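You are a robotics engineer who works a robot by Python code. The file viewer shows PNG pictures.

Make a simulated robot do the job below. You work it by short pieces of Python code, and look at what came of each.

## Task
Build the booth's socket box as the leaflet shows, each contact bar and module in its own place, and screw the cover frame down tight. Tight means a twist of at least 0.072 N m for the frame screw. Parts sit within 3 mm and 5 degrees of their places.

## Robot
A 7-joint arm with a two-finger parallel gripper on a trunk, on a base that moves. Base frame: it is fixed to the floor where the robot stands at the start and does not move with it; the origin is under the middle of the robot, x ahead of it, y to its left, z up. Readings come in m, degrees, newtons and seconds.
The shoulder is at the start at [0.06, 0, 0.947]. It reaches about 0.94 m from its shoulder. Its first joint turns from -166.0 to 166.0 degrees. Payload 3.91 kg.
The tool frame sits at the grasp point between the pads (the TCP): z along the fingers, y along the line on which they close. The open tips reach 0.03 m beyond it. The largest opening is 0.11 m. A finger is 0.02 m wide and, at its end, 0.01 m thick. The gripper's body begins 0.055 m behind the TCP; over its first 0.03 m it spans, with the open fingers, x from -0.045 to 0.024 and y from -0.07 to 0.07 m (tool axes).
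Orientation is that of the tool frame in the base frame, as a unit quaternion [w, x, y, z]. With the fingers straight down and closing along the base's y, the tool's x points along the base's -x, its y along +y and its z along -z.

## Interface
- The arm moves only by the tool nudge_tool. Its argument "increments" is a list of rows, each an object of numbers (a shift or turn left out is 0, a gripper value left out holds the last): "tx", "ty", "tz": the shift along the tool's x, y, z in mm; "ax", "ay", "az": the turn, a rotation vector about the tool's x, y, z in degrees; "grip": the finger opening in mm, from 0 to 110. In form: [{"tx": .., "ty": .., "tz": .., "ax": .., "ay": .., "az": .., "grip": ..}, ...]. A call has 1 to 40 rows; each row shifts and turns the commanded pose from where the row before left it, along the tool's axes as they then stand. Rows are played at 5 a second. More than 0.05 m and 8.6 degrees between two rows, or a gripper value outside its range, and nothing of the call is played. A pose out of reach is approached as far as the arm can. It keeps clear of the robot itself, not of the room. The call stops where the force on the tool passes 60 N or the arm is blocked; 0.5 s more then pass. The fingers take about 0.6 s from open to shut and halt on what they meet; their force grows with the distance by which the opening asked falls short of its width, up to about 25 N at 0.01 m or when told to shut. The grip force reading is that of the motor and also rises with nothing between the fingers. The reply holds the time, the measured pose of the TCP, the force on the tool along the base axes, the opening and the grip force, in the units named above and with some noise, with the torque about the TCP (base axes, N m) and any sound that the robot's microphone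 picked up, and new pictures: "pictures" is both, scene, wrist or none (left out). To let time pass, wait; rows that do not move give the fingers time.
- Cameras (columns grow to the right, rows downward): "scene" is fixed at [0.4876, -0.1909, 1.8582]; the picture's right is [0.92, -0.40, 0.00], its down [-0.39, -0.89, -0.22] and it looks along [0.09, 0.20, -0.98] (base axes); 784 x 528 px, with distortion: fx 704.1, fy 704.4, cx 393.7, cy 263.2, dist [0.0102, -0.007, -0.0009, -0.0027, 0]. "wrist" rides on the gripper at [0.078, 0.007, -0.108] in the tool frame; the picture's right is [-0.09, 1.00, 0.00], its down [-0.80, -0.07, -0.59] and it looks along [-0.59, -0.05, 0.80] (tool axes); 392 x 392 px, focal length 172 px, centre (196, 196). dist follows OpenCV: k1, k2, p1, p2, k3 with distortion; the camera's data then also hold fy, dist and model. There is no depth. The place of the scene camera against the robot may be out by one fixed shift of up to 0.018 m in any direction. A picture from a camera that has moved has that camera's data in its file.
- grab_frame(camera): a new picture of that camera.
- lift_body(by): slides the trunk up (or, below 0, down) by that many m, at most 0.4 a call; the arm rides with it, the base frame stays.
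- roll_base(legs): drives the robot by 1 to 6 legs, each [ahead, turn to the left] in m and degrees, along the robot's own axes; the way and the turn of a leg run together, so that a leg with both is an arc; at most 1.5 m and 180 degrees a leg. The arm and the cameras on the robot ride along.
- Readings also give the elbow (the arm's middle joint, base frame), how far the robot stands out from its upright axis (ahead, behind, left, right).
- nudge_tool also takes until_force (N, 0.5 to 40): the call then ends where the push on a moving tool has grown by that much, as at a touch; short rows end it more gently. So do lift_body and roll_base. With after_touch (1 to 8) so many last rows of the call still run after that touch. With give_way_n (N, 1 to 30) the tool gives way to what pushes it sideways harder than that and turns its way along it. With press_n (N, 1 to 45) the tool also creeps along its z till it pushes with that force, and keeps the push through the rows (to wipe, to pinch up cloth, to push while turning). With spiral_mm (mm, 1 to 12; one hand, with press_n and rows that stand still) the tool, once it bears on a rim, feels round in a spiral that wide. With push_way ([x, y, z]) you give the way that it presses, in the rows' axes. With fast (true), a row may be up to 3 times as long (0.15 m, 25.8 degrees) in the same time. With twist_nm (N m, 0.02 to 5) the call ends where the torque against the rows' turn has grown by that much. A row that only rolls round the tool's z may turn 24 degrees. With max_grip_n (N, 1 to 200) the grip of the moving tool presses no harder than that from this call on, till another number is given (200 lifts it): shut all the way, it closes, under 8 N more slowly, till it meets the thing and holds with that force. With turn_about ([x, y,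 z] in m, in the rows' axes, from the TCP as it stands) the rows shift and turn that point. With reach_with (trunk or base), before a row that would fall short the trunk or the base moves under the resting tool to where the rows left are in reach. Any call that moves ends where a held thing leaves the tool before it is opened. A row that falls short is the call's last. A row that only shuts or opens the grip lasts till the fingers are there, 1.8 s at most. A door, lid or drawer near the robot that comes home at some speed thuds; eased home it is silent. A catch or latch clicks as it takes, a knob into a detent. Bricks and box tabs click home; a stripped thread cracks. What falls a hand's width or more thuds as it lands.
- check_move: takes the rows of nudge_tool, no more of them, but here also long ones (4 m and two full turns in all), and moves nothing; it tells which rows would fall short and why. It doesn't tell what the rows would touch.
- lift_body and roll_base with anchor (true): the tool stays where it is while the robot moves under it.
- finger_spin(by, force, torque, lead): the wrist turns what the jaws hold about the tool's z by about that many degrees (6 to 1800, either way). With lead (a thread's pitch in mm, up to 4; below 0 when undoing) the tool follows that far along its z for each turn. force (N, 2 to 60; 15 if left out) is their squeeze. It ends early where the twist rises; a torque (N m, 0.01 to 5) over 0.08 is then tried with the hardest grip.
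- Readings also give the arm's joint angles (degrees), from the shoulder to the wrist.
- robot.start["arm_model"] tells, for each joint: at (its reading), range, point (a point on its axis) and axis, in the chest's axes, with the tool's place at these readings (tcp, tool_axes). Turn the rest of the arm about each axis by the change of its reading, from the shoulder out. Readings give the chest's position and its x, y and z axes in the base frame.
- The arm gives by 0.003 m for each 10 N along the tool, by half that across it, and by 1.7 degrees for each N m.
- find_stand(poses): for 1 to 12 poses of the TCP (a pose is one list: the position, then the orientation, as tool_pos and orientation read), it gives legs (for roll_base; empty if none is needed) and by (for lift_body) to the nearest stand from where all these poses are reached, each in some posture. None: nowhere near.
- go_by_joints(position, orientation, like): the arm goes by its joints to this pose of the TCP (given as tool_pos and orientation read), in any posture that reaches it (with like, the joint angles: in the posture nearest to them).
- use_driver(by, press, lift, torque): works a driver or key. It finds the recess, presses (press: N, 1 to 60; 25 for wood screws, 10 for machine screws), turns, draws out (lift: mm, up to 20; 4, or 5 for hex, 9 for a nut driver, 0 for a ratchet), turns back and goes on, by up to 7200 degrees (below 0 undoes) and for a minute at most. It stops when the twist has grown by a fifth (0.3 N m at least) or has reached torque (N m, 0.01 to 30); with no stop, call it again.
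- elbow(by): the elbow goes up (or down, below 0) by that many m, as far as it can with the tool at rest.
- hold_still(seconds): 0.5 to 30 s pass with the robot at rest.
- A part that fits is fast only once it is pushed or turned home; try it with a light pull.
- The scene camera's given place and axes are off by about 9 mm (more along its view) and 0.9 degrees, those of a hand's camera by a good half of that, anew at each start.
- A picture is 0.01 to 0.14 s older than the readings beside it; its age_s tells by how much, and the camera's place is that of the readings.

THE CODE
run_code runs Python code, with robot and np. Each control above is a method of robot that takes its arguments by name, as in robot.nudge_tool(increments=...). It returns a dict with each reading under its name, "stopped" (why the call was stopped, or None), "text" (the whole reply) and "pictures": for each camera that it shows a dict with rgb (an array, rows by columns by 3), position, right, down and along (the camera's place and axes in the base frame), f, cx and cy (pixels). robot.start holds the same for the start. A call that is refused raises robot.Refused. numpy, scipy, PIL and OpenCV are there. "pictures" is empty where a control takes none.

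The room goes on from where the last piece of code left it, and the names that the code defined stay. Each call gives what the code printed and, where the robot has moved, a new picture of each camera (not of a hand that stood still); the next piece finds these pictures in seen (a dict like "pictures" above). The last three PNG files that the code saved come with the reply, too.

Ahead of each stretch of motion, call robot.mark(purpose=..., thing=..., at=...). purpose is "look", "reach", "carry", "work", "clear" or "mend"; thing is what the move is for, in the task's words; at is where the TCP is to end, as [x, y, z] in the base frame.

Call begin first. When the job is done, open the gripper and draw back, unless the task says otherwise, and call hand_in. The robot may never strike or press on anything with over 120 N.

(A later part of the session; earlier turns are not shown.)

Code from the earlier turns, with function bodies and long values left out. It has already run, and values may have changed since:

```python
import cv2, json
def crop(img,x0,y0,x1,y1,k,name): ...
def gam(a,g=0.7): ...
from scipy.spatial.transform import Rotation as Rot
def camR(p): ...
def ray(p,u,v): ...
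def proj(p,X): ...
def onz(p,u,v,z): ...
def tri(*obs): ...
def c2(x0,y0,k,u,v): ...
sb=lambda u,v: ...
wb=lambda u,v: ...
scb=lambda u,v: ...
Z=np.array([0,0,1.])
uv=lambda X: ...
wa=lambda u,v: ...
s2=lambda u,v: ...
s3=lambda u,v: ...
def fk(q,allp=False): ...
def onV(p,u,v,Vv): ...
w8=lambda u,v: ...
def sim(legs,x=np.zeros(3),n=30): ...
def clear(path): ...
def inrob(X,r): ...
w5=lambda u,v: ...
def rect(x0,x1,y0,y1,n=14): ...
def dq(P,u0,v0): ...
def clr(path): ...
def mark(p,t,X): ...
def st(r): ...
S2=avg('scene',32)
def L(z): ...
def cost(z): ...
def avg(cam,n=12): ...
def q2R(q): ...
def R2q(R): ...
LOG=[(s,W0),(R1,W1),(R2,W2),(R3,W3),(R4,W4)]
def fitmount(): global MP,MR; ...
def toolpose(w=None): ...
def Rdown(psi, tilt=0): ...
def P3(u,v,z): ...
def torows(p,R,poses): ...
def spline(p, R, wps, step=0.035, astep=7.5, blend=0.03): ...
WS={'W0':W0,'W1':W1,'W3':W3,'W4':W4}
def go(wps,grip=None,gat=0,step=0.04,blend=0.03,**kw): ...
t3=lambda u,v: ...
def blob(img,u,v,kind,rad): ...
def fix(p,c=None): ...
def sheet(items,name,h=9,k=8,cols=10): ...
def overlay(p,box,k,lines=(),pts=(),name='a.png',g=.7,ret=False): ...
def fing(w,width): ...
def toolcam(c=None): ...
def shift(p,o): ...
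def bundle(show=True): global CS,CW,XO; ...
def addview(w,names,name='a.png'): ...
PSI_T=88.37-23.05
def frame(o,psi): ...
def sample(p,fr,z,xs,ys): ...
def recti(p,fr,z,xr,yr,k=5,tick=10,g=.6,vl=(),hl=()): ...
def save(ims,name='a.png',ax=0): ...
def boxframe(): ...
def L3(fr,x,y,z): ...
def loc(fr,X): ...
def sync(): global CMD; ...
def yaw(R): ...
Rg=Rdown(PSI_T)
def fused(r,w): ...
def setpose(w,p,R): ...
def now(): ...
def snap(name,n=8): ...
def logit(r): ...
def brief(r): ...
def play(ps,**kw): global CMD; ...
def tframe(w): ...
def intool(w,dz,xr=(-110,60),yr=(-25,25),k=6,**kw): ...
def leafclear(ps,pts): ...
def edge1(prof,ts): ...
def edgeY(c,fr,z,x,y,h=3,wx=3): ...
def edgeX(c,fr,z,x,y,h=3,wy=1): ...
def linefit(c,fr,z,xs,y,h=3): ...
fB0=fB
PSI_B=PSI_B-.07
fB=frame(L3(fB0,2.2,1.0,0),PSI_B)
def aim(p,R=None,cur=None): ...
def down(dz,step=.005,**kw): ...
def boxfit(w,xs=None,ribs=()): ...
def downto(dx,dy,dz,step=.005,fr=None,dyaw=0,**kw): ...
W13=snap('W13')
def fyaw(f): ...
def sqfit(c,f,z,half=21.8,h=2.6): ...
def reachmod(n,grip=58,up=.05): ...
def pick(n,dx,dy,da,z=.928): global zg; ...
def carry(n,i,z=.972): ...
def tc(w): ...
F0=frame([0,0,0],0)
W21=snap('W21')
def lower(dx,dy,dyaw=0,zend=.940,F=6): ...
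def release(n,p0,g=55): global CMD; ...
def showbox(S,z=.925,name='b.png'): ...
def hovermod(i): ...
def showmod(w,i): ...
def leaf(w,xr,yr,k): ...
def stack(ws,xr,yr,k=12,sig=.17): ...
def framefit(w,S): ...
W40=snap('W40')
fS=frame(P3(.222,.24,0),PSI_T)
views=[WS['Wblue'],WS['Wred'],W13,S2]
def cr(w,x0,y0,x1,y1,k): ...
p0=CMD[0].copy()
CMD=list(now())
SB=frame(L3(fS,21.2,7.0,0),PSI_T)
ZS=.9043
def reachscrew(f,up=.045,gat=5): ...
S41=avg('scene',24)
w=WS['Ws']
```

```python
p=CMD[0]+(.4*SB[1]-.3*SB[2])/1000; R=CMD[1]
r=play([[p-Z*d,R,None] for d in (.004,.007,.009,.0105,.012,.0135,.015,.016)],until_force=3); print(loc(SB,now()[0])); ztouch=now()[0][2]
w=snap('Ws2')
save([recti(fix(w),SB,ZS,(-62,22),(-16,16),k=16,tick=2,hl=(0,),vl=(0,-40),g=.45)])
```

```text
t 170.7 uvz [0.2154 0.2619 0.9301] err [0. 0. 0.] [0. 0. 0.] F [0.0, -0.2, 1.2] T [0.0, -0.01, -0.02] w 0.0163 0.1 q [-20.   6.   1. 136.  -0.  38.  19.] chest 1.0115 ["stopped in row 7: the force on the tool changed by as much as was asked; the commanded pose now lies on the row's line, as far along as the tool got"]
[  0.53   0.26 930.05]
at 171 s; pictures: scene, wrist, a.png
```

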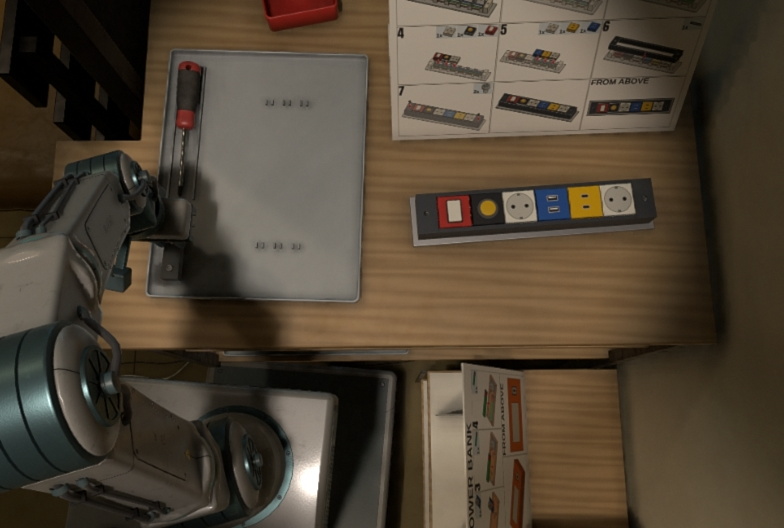

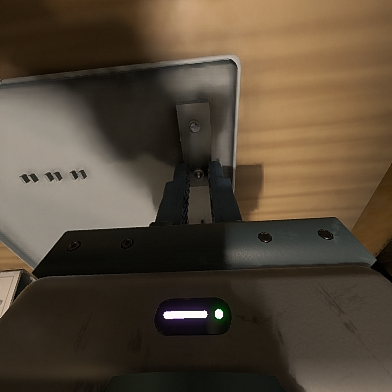

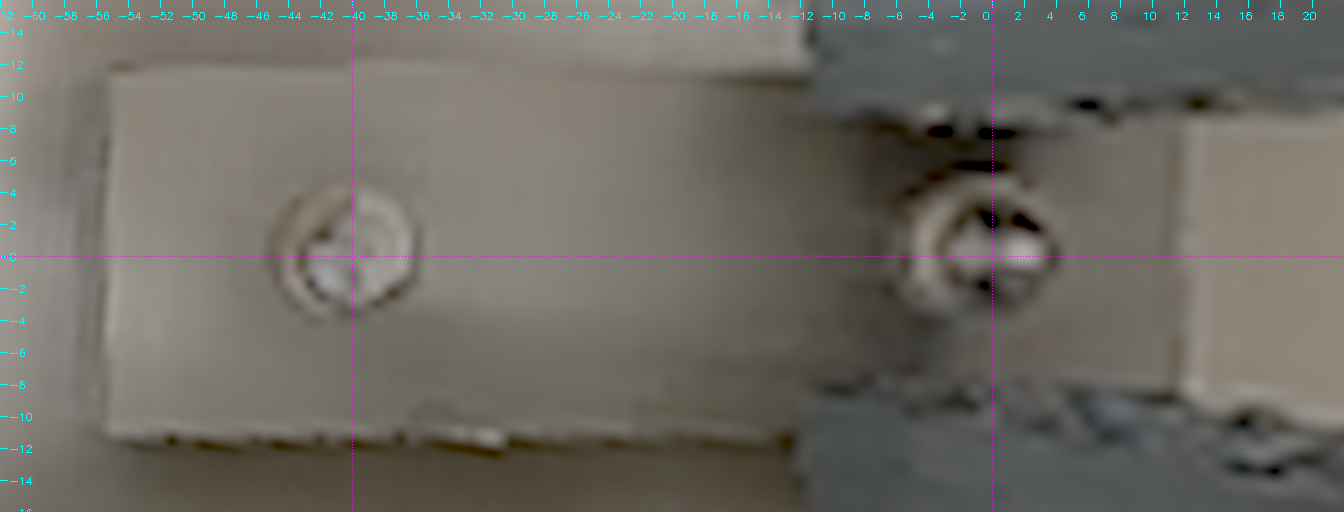

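```python
p=CMD[0]+.0007*Z; R=CMD[1]
r=play([[p,R,None],[p,R,0],[p,R,None]]); print(loc(SB,now()[0])); zg=now()[0][2]
assert .005<r['gripper_width']<.0095
H1=frame(L3(fB,-154.0,.5,0),PSI_B+90); H2=frame(L3(fB,153.2,-.3,0),PSI_B+90); RH=Rdown(PSI_B+90); ZT=.9255
def carryscrew(Hf,ph):
    mark('carry','frame screw',L3(Hf,0,0,.963))
    ps=[[ph+.004*Z,CMD[1],None],[ph+.012*Z,CMD[1],None]]+spline(ph+.012*Z,CMD[1],[(ph+.062*Z,CMD[1]),(L3(Hf,0,0,.998),RH),(L3(Hf,0,0,.985),RH)],step=.04,blend=.02)+[[L3(Hf,0,0,z),RH,None] for z in (.982,.980,.979)]
    t=robot.check_move(increments=torows(*CMD,ps))['text']; assert t.startswith('every'),t
    r=play(ps); return lookhole(Hf)
def lookhole(Hf):
    w=snap('Wh'); print(loc(Hf,now()[0]),loc(Hf,fix(w)['position']),np.degrees(now()[1][:,2]@np.array([Hf[1],Hf[2]]).T))
    save([recti(fix(w),Hf,ZT,(-36,36),(-18,22),k=18,tick=2,hl=(0,),vl=(0,-28.5,28.5),g=.45),recti(tc(w),F0,ZS-zg,(-36,36),(-10,10),k=18,tick=2,hl=(0,),vl=(0,),g=.45)]); return w
W42=carryscrew(H1,p)
```

```text
t 171.6 uvz [0.2149 0.2615 0.9314] err [-0.5 -0.4  0.7] [-0.01 -0.    0.01] F [0.5, 0.5, 0.0] T [-0.01, -0.01, -0.01] w 0.008 24.9 q [-20.   6.   1. 136.  -0.  38.  19.] chest 1.0115 ['mean force: [-0.3, 0.11, -0.19]']
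[  0.09   0.72 931.41]
t 175.7 uvz [0.5724 0.2975 0.9769] err [-0.1  1.2 -2.1] [ 0.03  0.18 -0.03] F [-0.3, 0.4, 0.2] T [-0.06, -0.01, -0.02] w 0.0079 24.6 q [ 14.  17. -22. 113.   8.  52. -49.] chest 1.0115 []
[  1.2   -0.03 976.88] [ -72.23    4.66 1082.65] [-0.1785 -0.0289]
at 176 s; pictures: scene, wrist, a.png
```

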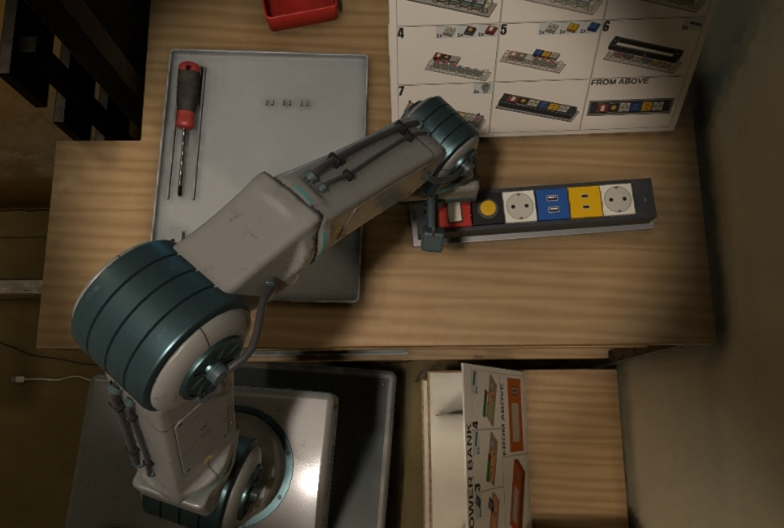

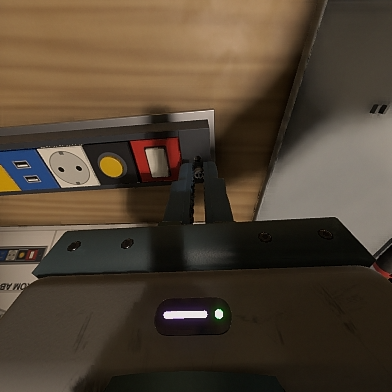

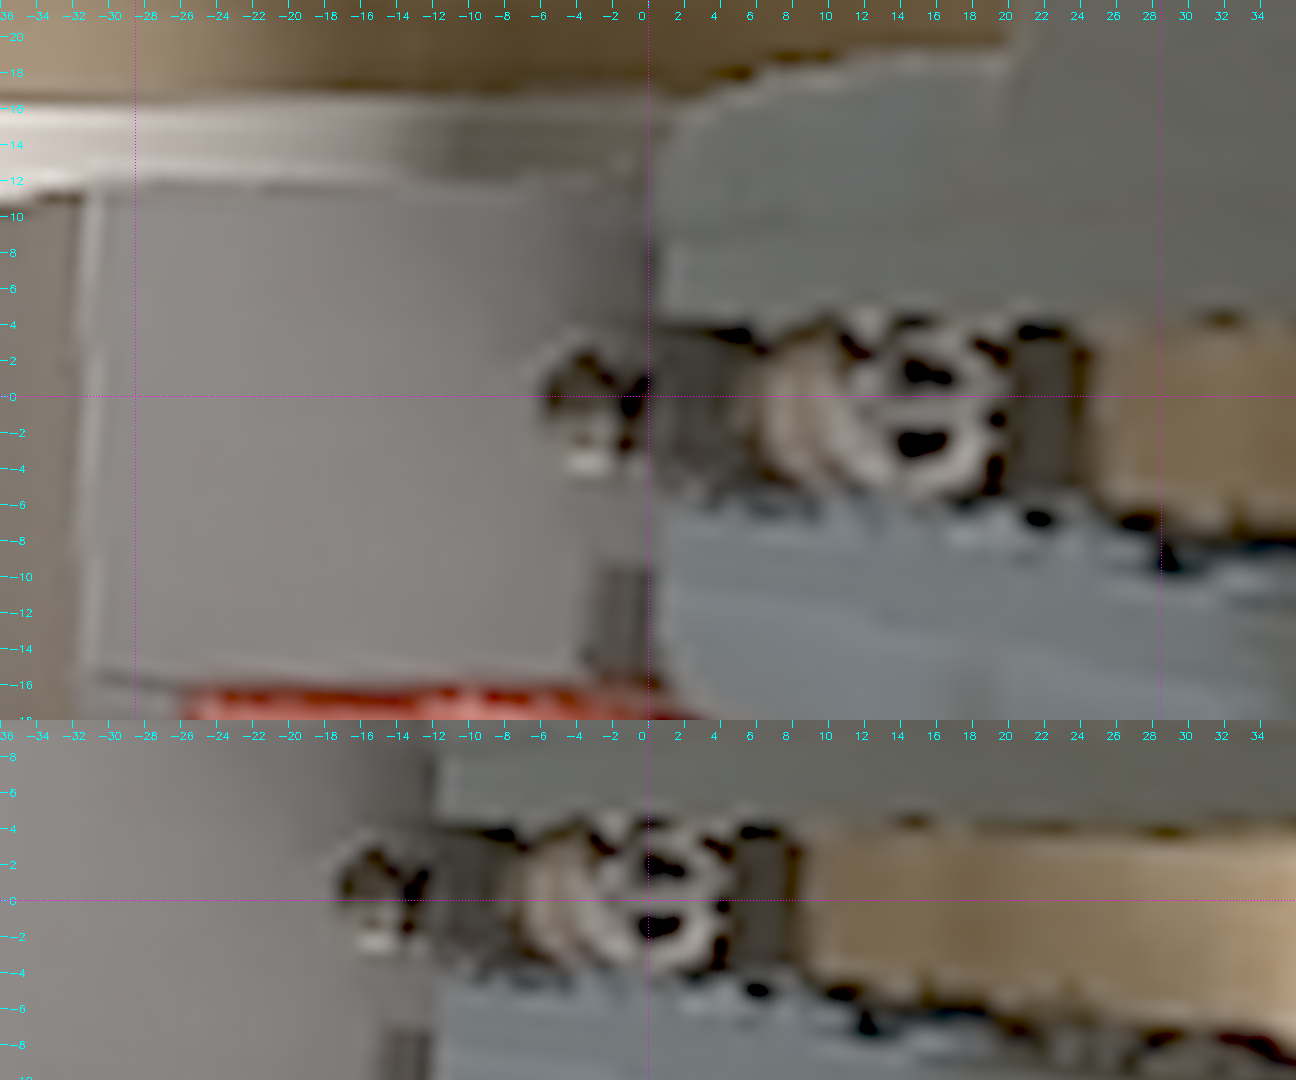

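```python
c=fix(W42)
save([recti(c,fB,.926,(-180,60),(-45,40),k=6,hl=(-28.5,-22.7,0,22.7,28.5),vl=(-154,-115,-68.6,-32.6,-13.6,23.3),g=.5),recti(fix(W40),fB,.926,(-180,60),(-45,40),k=6,hl=(-28.5,-22.7,0,22.7,28.5),vl=(-154,-115,-68.6,-32.6,-13.6,23.3),g=.5)])
for x in (-32.6,-13.6):
    X=L3(fB,x,-1,.926); print('hole',loc(fB,onz(c,*blob(c['rgb'],*proj(c,X)[0],'d',2.7),.926)))
r_,w=LOG[-1]; print(loc(H1,toolpose(w)[0]),loc(H1,np.array(r_['tool_pos'])),loc(H1,now()[0]))
S42=avg('scene',16); crop(gam(S42['rgb'],.5),395,170,485,255,10,'b.png')
```

```text
hole [-32.36  -2.   926.  ]
hole [-13.59  -2.12 926.  ]
[  0.48  -0.31 977.14] [  1.44  -0.07 976.9 ] [  1.2   -0.03 976.88]
at 176 s; pictures: a.png, b.png
```

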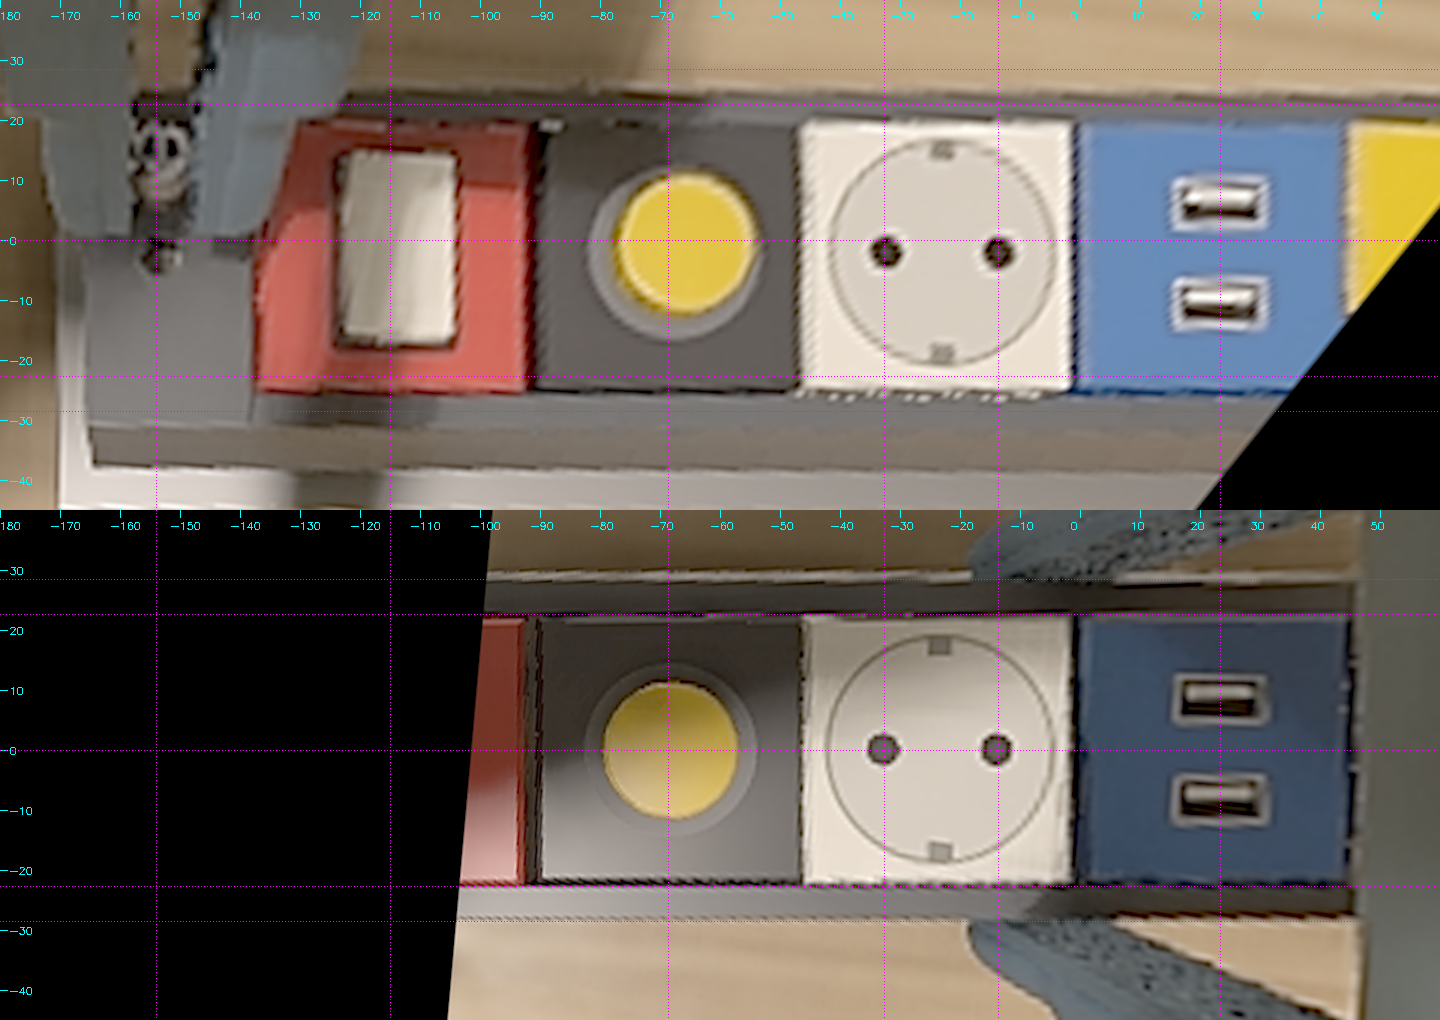

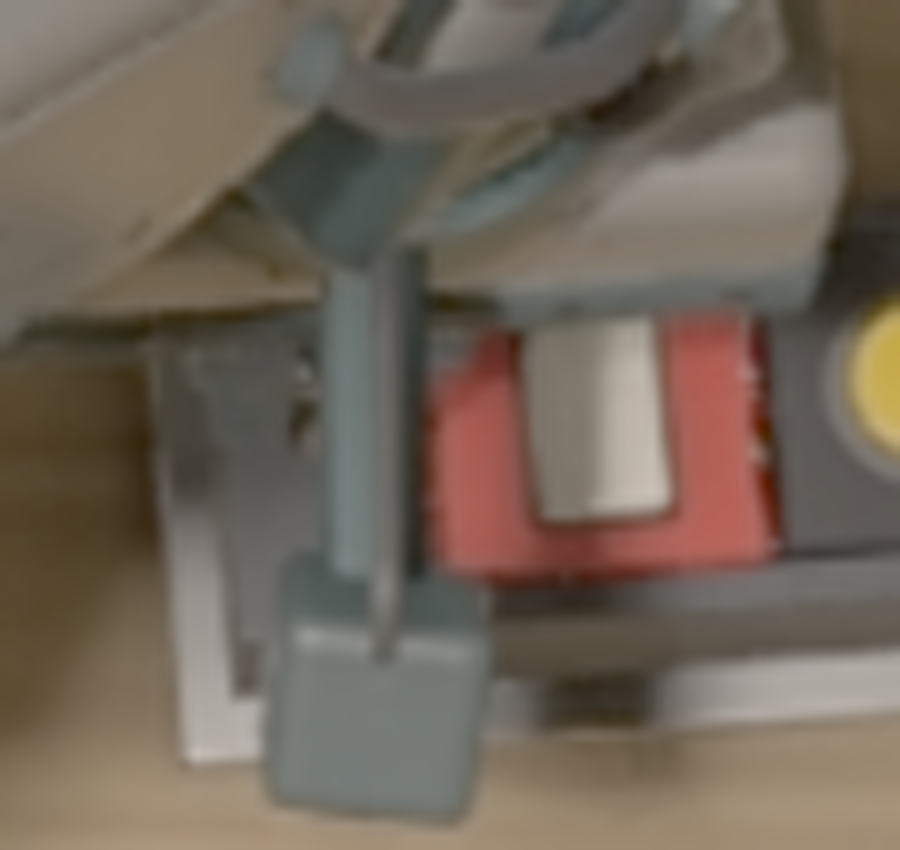

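```python
p=CMD[0]+(-3.6*H1[1]-.6*H1[2])/1000-.005*Z; R=CMD[1]
r=play([[p+.002*Z,R,None],[p,R,None],[p,R,None]])
W43=lookhole(H1)
```

```text
t 176.5 uvz [0.5736 0.2946 0.9723] err [ 0.3  1.8 -1.7] [ 0.07  0.13 -0.03] F [-0.1, -0.1, -0.9] T [-0.02, 0.02, 0.0] w 0.0079 25.1 q [ 14.  17. -22. 113.   8.  52. -50.] chest 1.0115 []
[ -1.79  -1.02 972.26] [ -75.31    3.75 1077.96] [-0.1301 -0.0683]
at 177 s; pictures: scene, wrist, a.png
```

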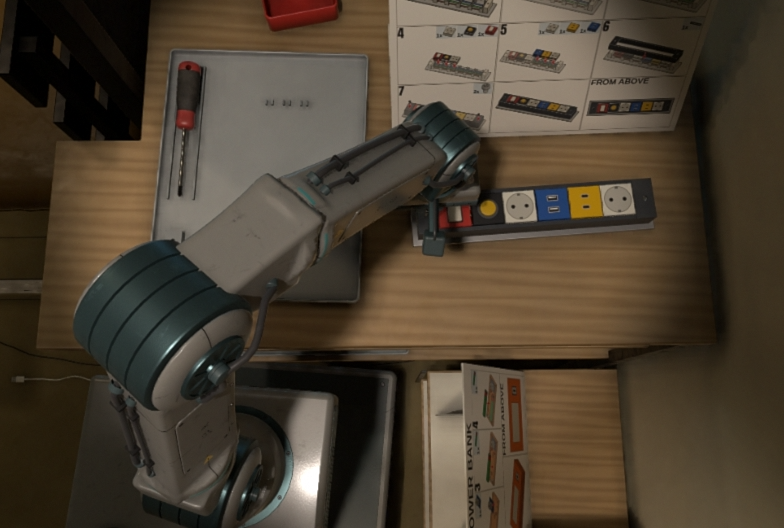

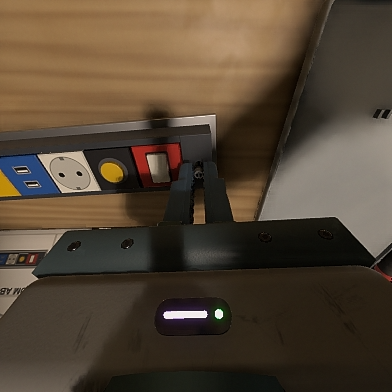

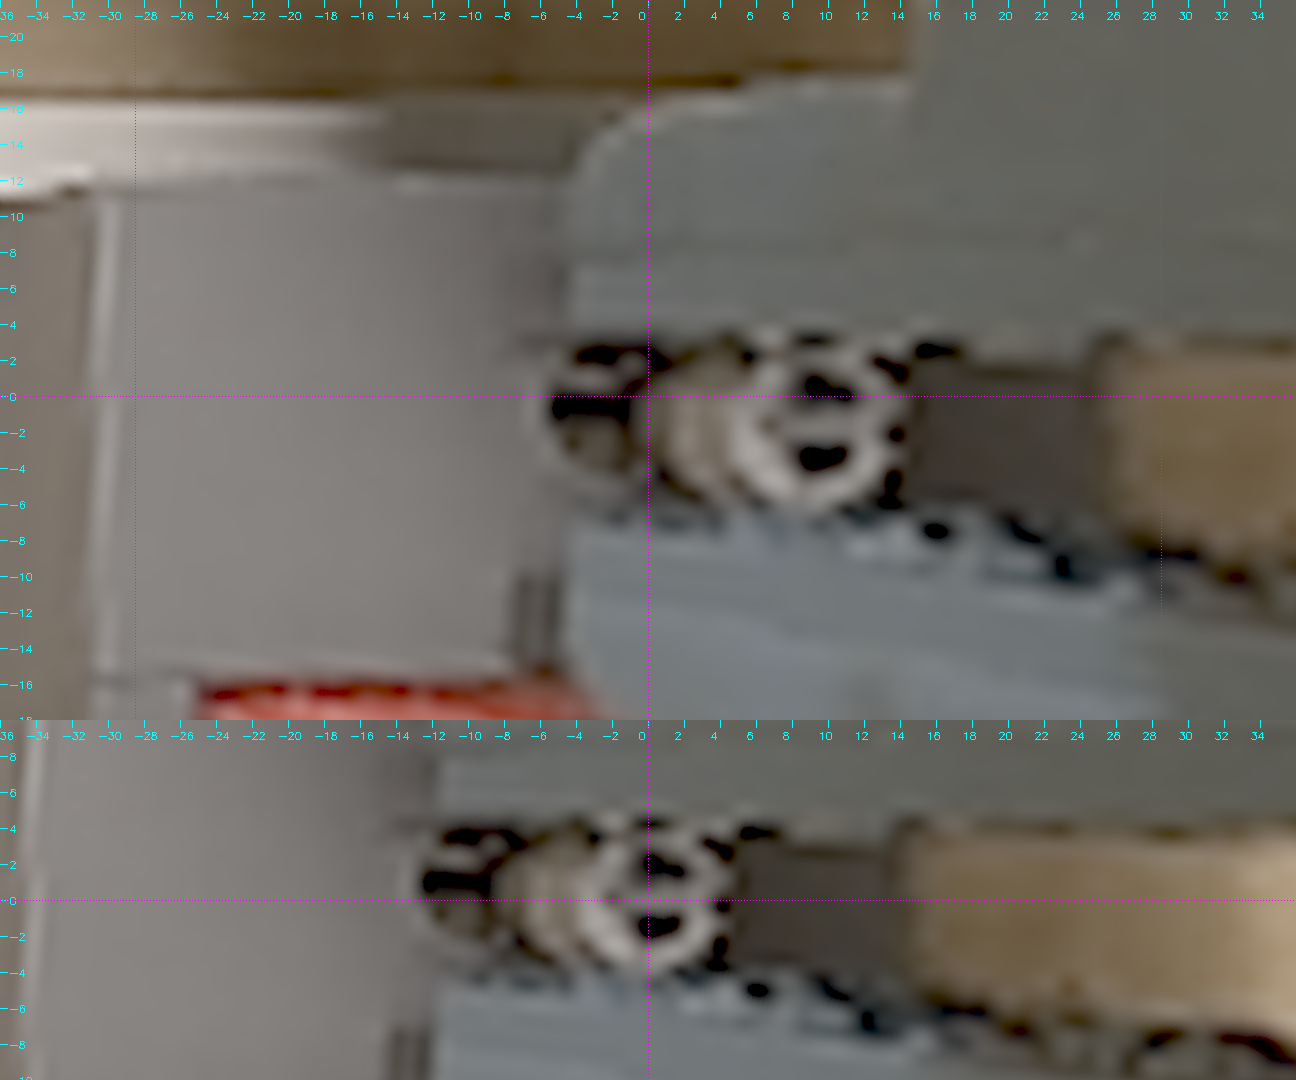

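```python
p=CMD[0]+(-.7*H1[1]+.2*H1[2])/1000; R=CMD[1]
r=play([[p-Z*d,R,None] for d in np.r_[.0005,np.arange(.002,.019,.0015)]],until_force=3); print(loc(H1,now()[0]))
W44=lookhole(H1)
```

```text
t 179.3 uvz [0.5731 0.2936 0.9593] err [0. 0. 0.] [0. 0. 0.] F [-0.5, 0.5, 0.3] T [-0.01, 0.0, 0.01] w 0.0079 25.3 q [ 15.  18. -22. 114.   8.  50. -50.] chest 1.0115 ["stopped in row 11: the force on the tool changed by as much as was asked; the commanded pose now lies on the row's line, as far along as the tool got"]
[ -2.8   -0.47 959.3 ]
[ -2.8   -0.47 959.3 ] [ -76.29    4.23 1065.03] [-0.1478 -0.0612]
at 179 s; pictures: scene, wrist, a.png
```

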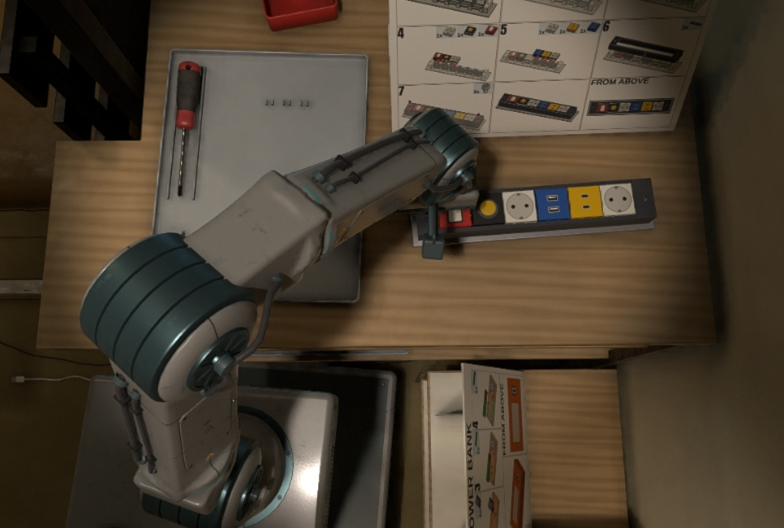

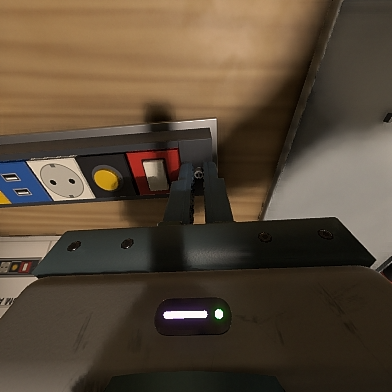

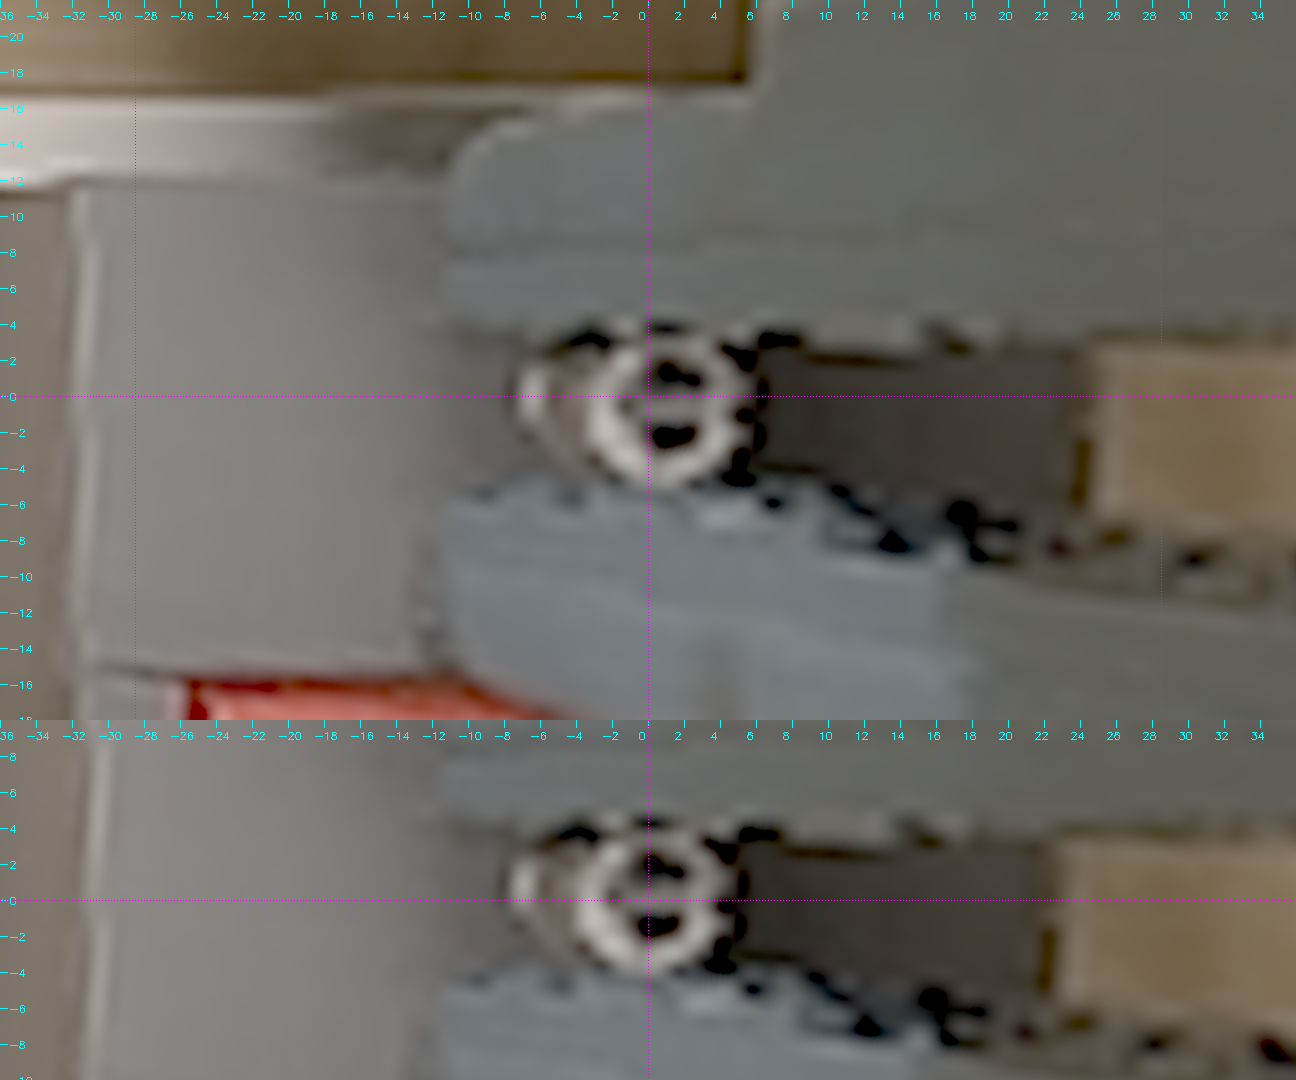

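```python
mark('work','frame screw',now()[0]-.0007*Z)
r=robot.finger_spin(by=360,force=15,torque=0.10,lead=0.7); logit(r); CMD=list(now()); brief(r); print(loc(H1,now()[0]),yaw(now()[1])-PSI_B)
W45=lookhole(H1)
```

```text
t 200.8 uvz [0.5738 0.2964 0.9572] err [0. 0. 0.] [0. 0. 0.] F [0.2, 0.2, -0.4] T [-0.03, -0.01, 0.01] w 0.0152 0.1 q [-10.  26. -54. 114.  26.  54. 124.] chest 1.0118 ['mean force: [0.32, -0.13, 0.17]', 'fingers rolled: 360.0', 'strokes: 5']
[ -0.1   -1.31 957.18] -100.93861695343425
[ -0.1   -1.31 957.18] [  71.7   -20.69 1062.39] [-0.1514  0.4232]
at 201 s; pictures: scene, wrist, a.png
```

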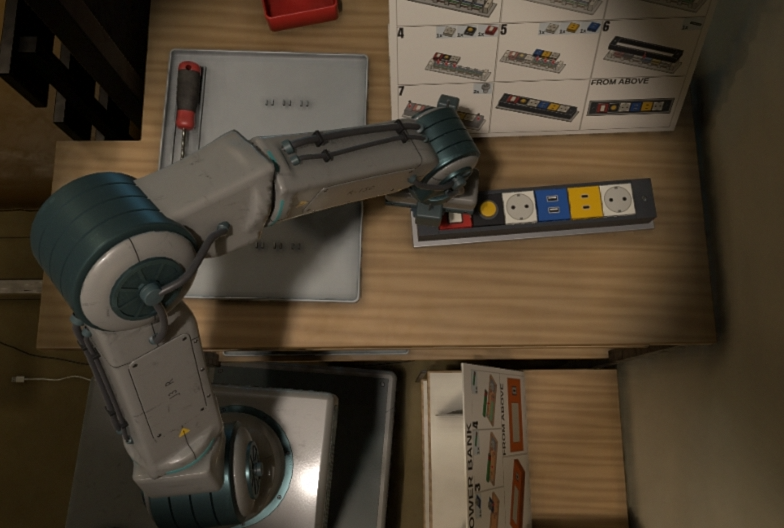

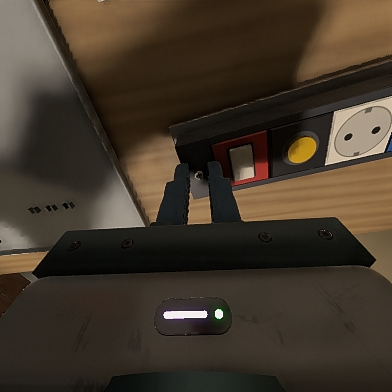

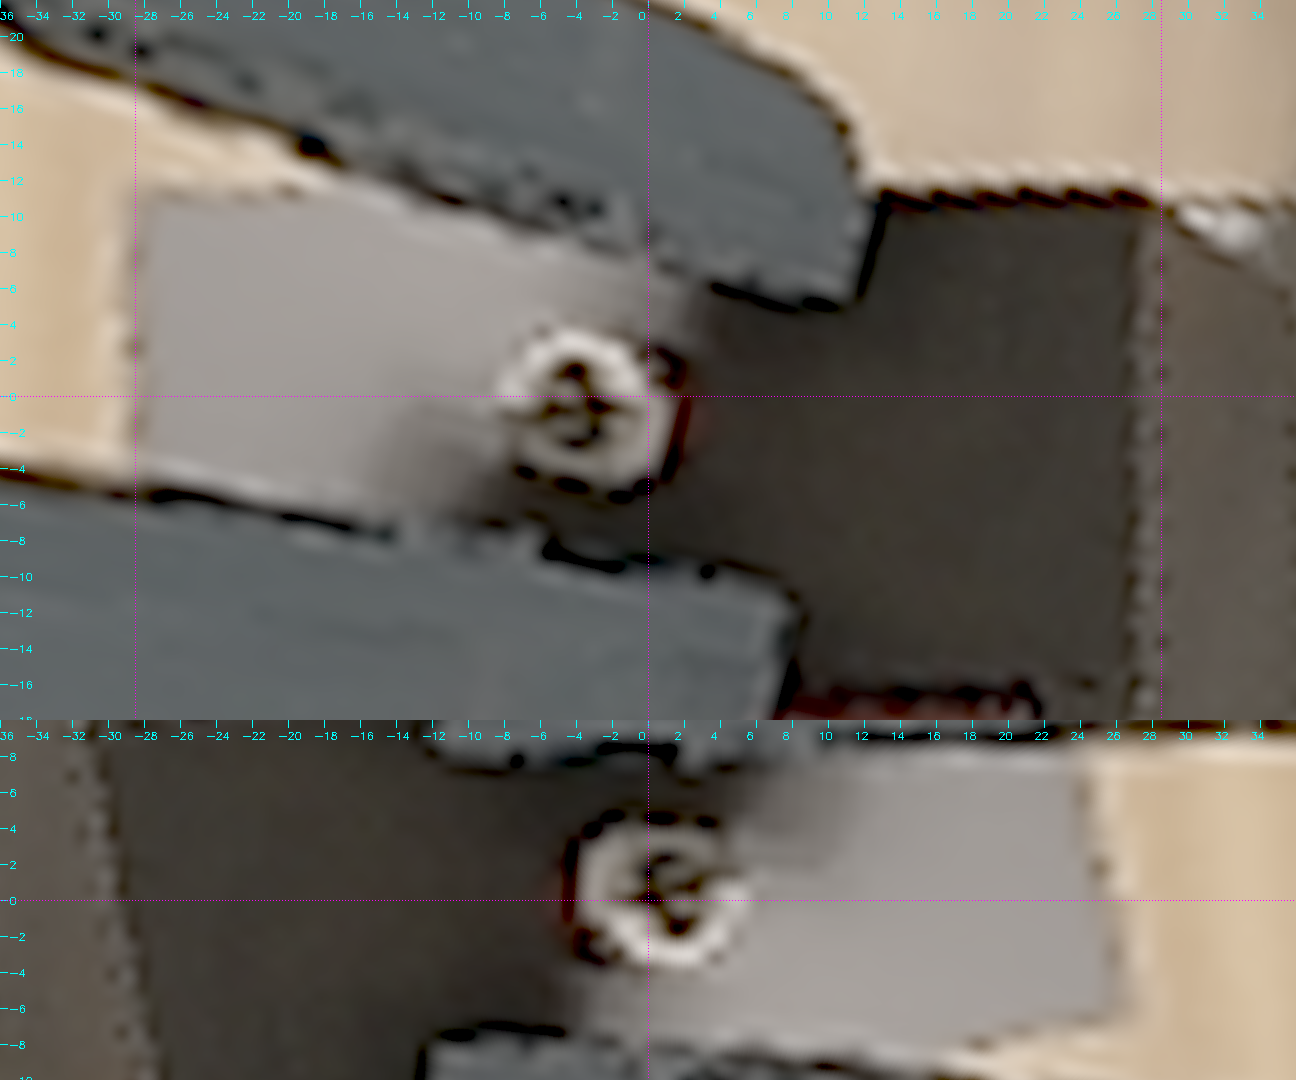

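```python
def screwh(w,Hf,show=True):
    save([recti(fix(w),Hf,ZT,(-36,36),(-18,18),k=18,tick=2,hl=(0,),vl=(0,-28.5,28.5),g=.45)])
mark('work','frame screw',now()[0]-.001*Z)
r=robot.finger_spin(by=540,force=15,torque=0.10,lead=0.7); logit(r); CMD=list(now()); brief(r); print(loc(H1,now()[0]),yaw(now()[1])-PSI_B)
W46=lookhole(H1)
```

```text
t 222.1 uvz [0.5738 0.2941 0.956 ] err [0. 0. 0.] [0. 0. 0.] F [0.9, -0.5, 0.2] T [-0.02, 0.03, 0.0] w 0.0144 0.0 q [-10.  26. -54. 114.  26.  53. 125.] chest 1.0118 ['mean force: [-0.01, -0.09, 0.27]', 'fingers rolled: 540.0', 'strokes: 4']
[ -2.39  -1.16 955.96] -101.83305368282582
[ -2.39  -1.16 955.96] [  68.49  -21.54 1061.62] [0.1899 0.3607]
at 222 s; pictures: scene, wrist, a.png
```

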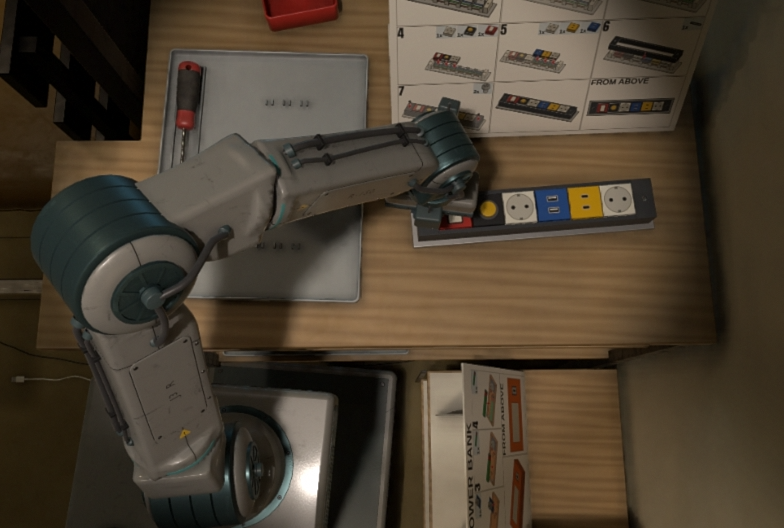

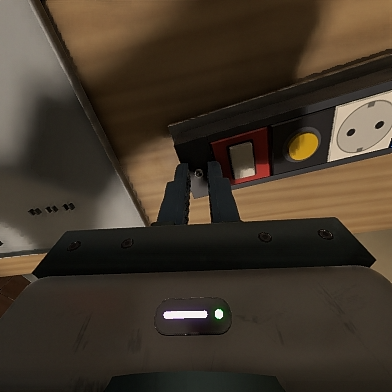

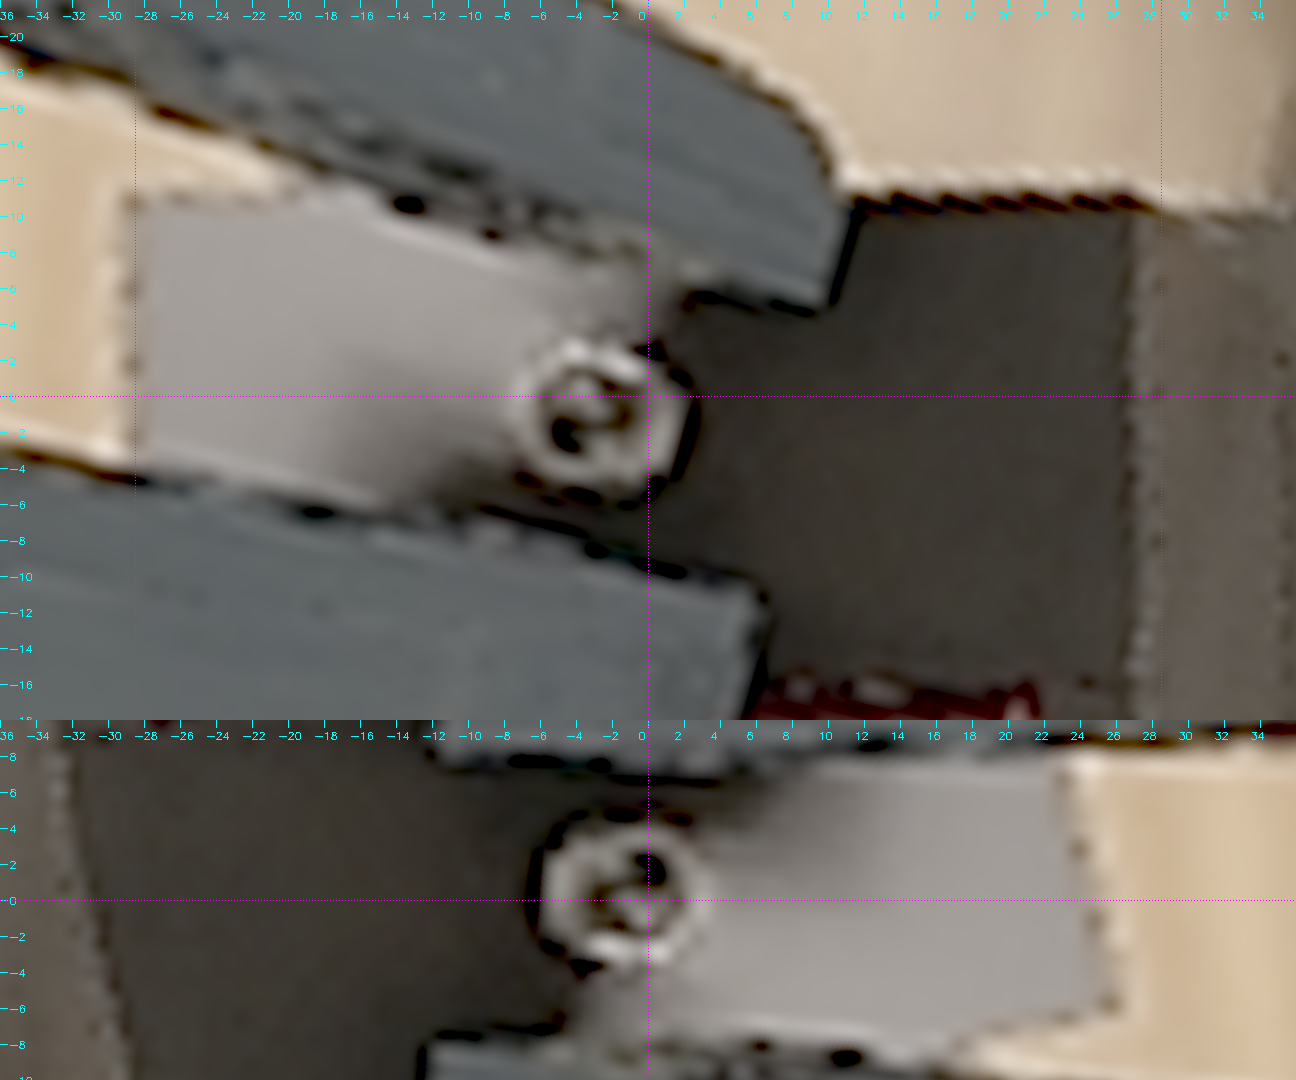

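```python
mark('work','frame screw',now()[0])
r=robot.finger_spin(by=540,force=15,torque=0.10,lead=0.05); logit(r); CMD=list(now()); brief(r); print(loc(H1,now()[0]),yaw(now()[1])-PSI_B)
W47=lookhole(H1)
```

```text
t 243.4 uvz [0.5737 0.2939 0.9553] err [0. 0. 0.] [0. 0. 0.] F [0.5, 0.5, 0.6] T [0.01, -0.03, -0.01] w 0.0144 0.0 q [-10.  26. -54. 114.  26.  53. 125.] chest 1.0118 ['mean force: [0.0, -0.12, -0.3]', 'fingers rolled: 540.0', 'strokes: 4']
[ -2.55  -1.09 955.34] -102.11903767692887
[ -2.55  -1.09 955.34] [  68.36  -22.58 1060.75] [0.1227 0.7757]
at 243 s; pictures: scene, wrist, a.png
```

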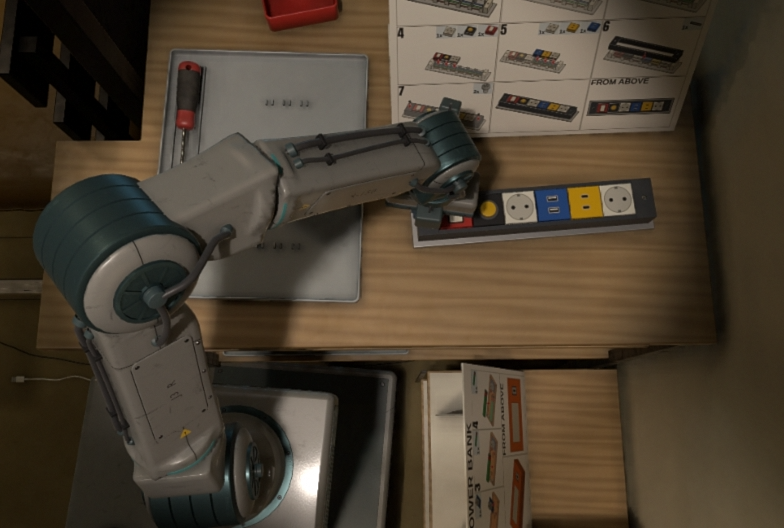

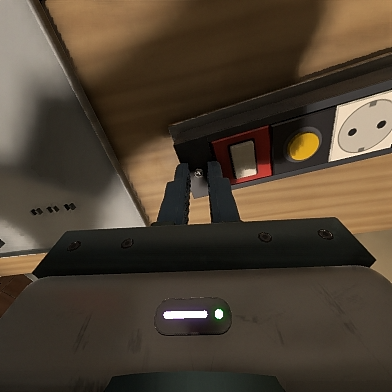

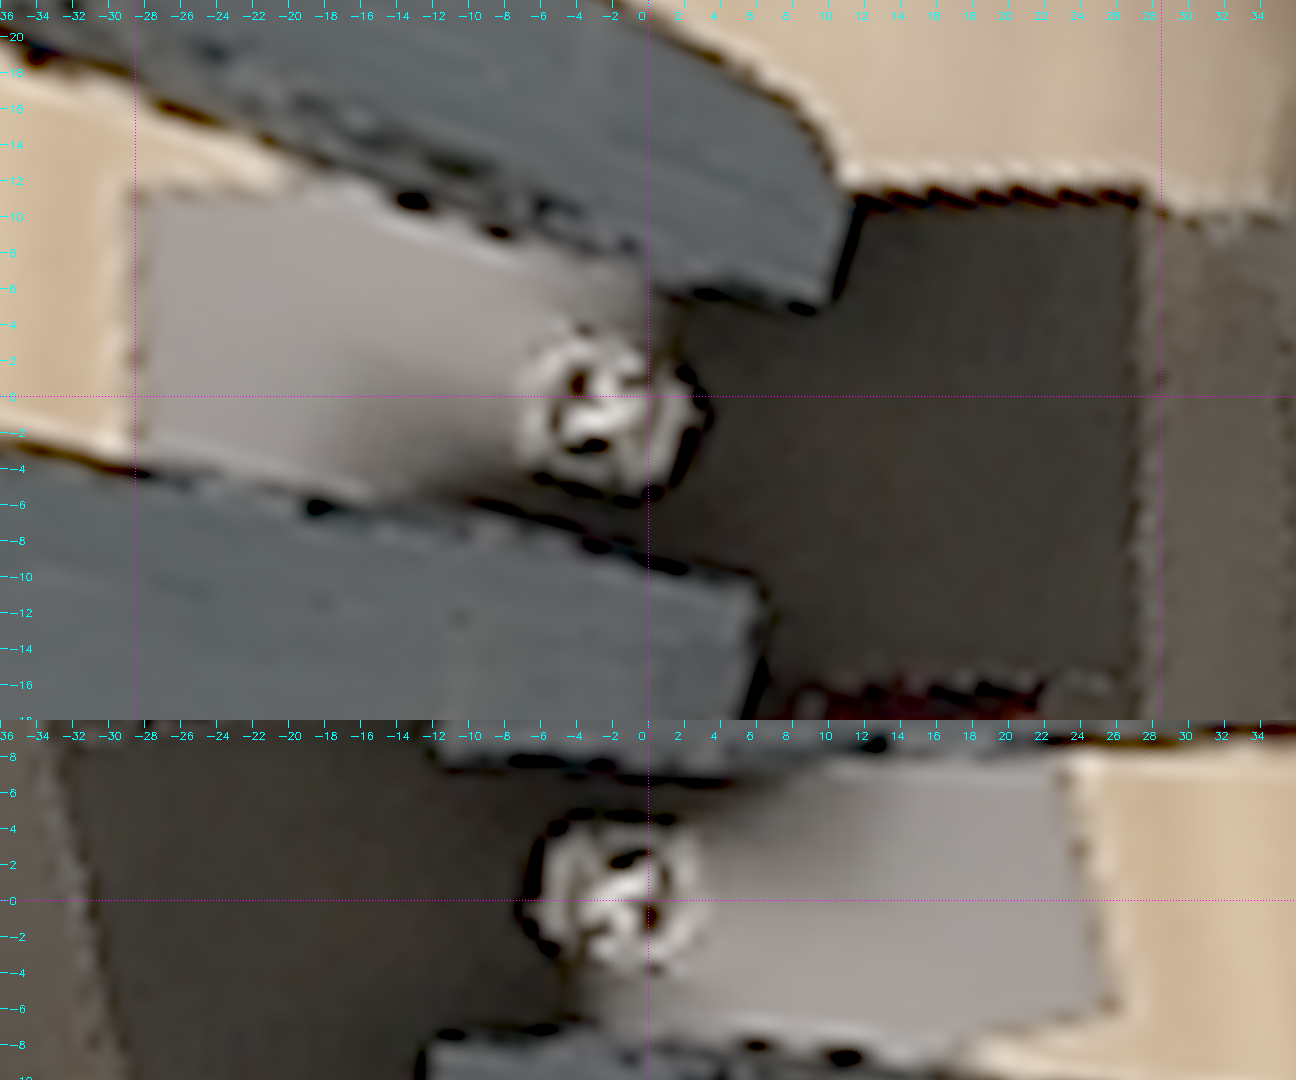

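```python
def Rz(a): return Rot.from_euler('z',a,degrees=True).as_matrix()
def turn(a,step=8,dz=0,**kw):
    n=int(np.ceil(abs(a)/step)); return play([[CMD[0]-Z*dz*(i+1)/n,Rz(-a*(i+1)/n)@CMD[1],None] for i in range(n)],**kw)
def head(w,Hf,k=24,h=9,z=.9297): 
    return recti(fix(w),Hf,z,(-h,h),(-h,h),k=k,tick=2,g=.6)
mark('work','frame screw',now()[0])
y0=yaw(now()[1]); p=CMD[0]+.001*H1[1]+.0004*Z
r=play([[p,Rdown(y0+a),None] for a in (8,16,24,32,40,45)]+[[p,Rdown(y0+45),0]])
Wa=snap('Wa')
r=turn(45,5,twist_nm=.085); print(yaw(now()[1])-y0)
Wb=snap('Wb')
save([head(w,H1) for w in (W47,Wa,Wb)],ax=1)
```

```text
t 245.5 uvz [0.5734 0.2946 0.956 ] err [-0.2 -0.3  0.3] [ 0.05 -0.11 -0.54] F [0.4, 1.3, 0.2] T [0.05, 0.01, 0.02] w 0.0075 25.3 q [ -2.  22. -43. 114.  19.  51.  87.] chest 1.0118 []
t 247.7 uvz [0.5738 0.2951 0.9557] err [ 0.2  0.2 -0.1] [-0.05  0.04 -0.24] F [-2.1, 1.3, 0.0] T [0.04, 0.1, 0.0] w 0.0075 25.4 q [-10.  26. -54. 114.  26.  52. 126.] chest 1.0118 []
0.2412826702270081
at 248 s; pictures: scene, wrist, a.png
```

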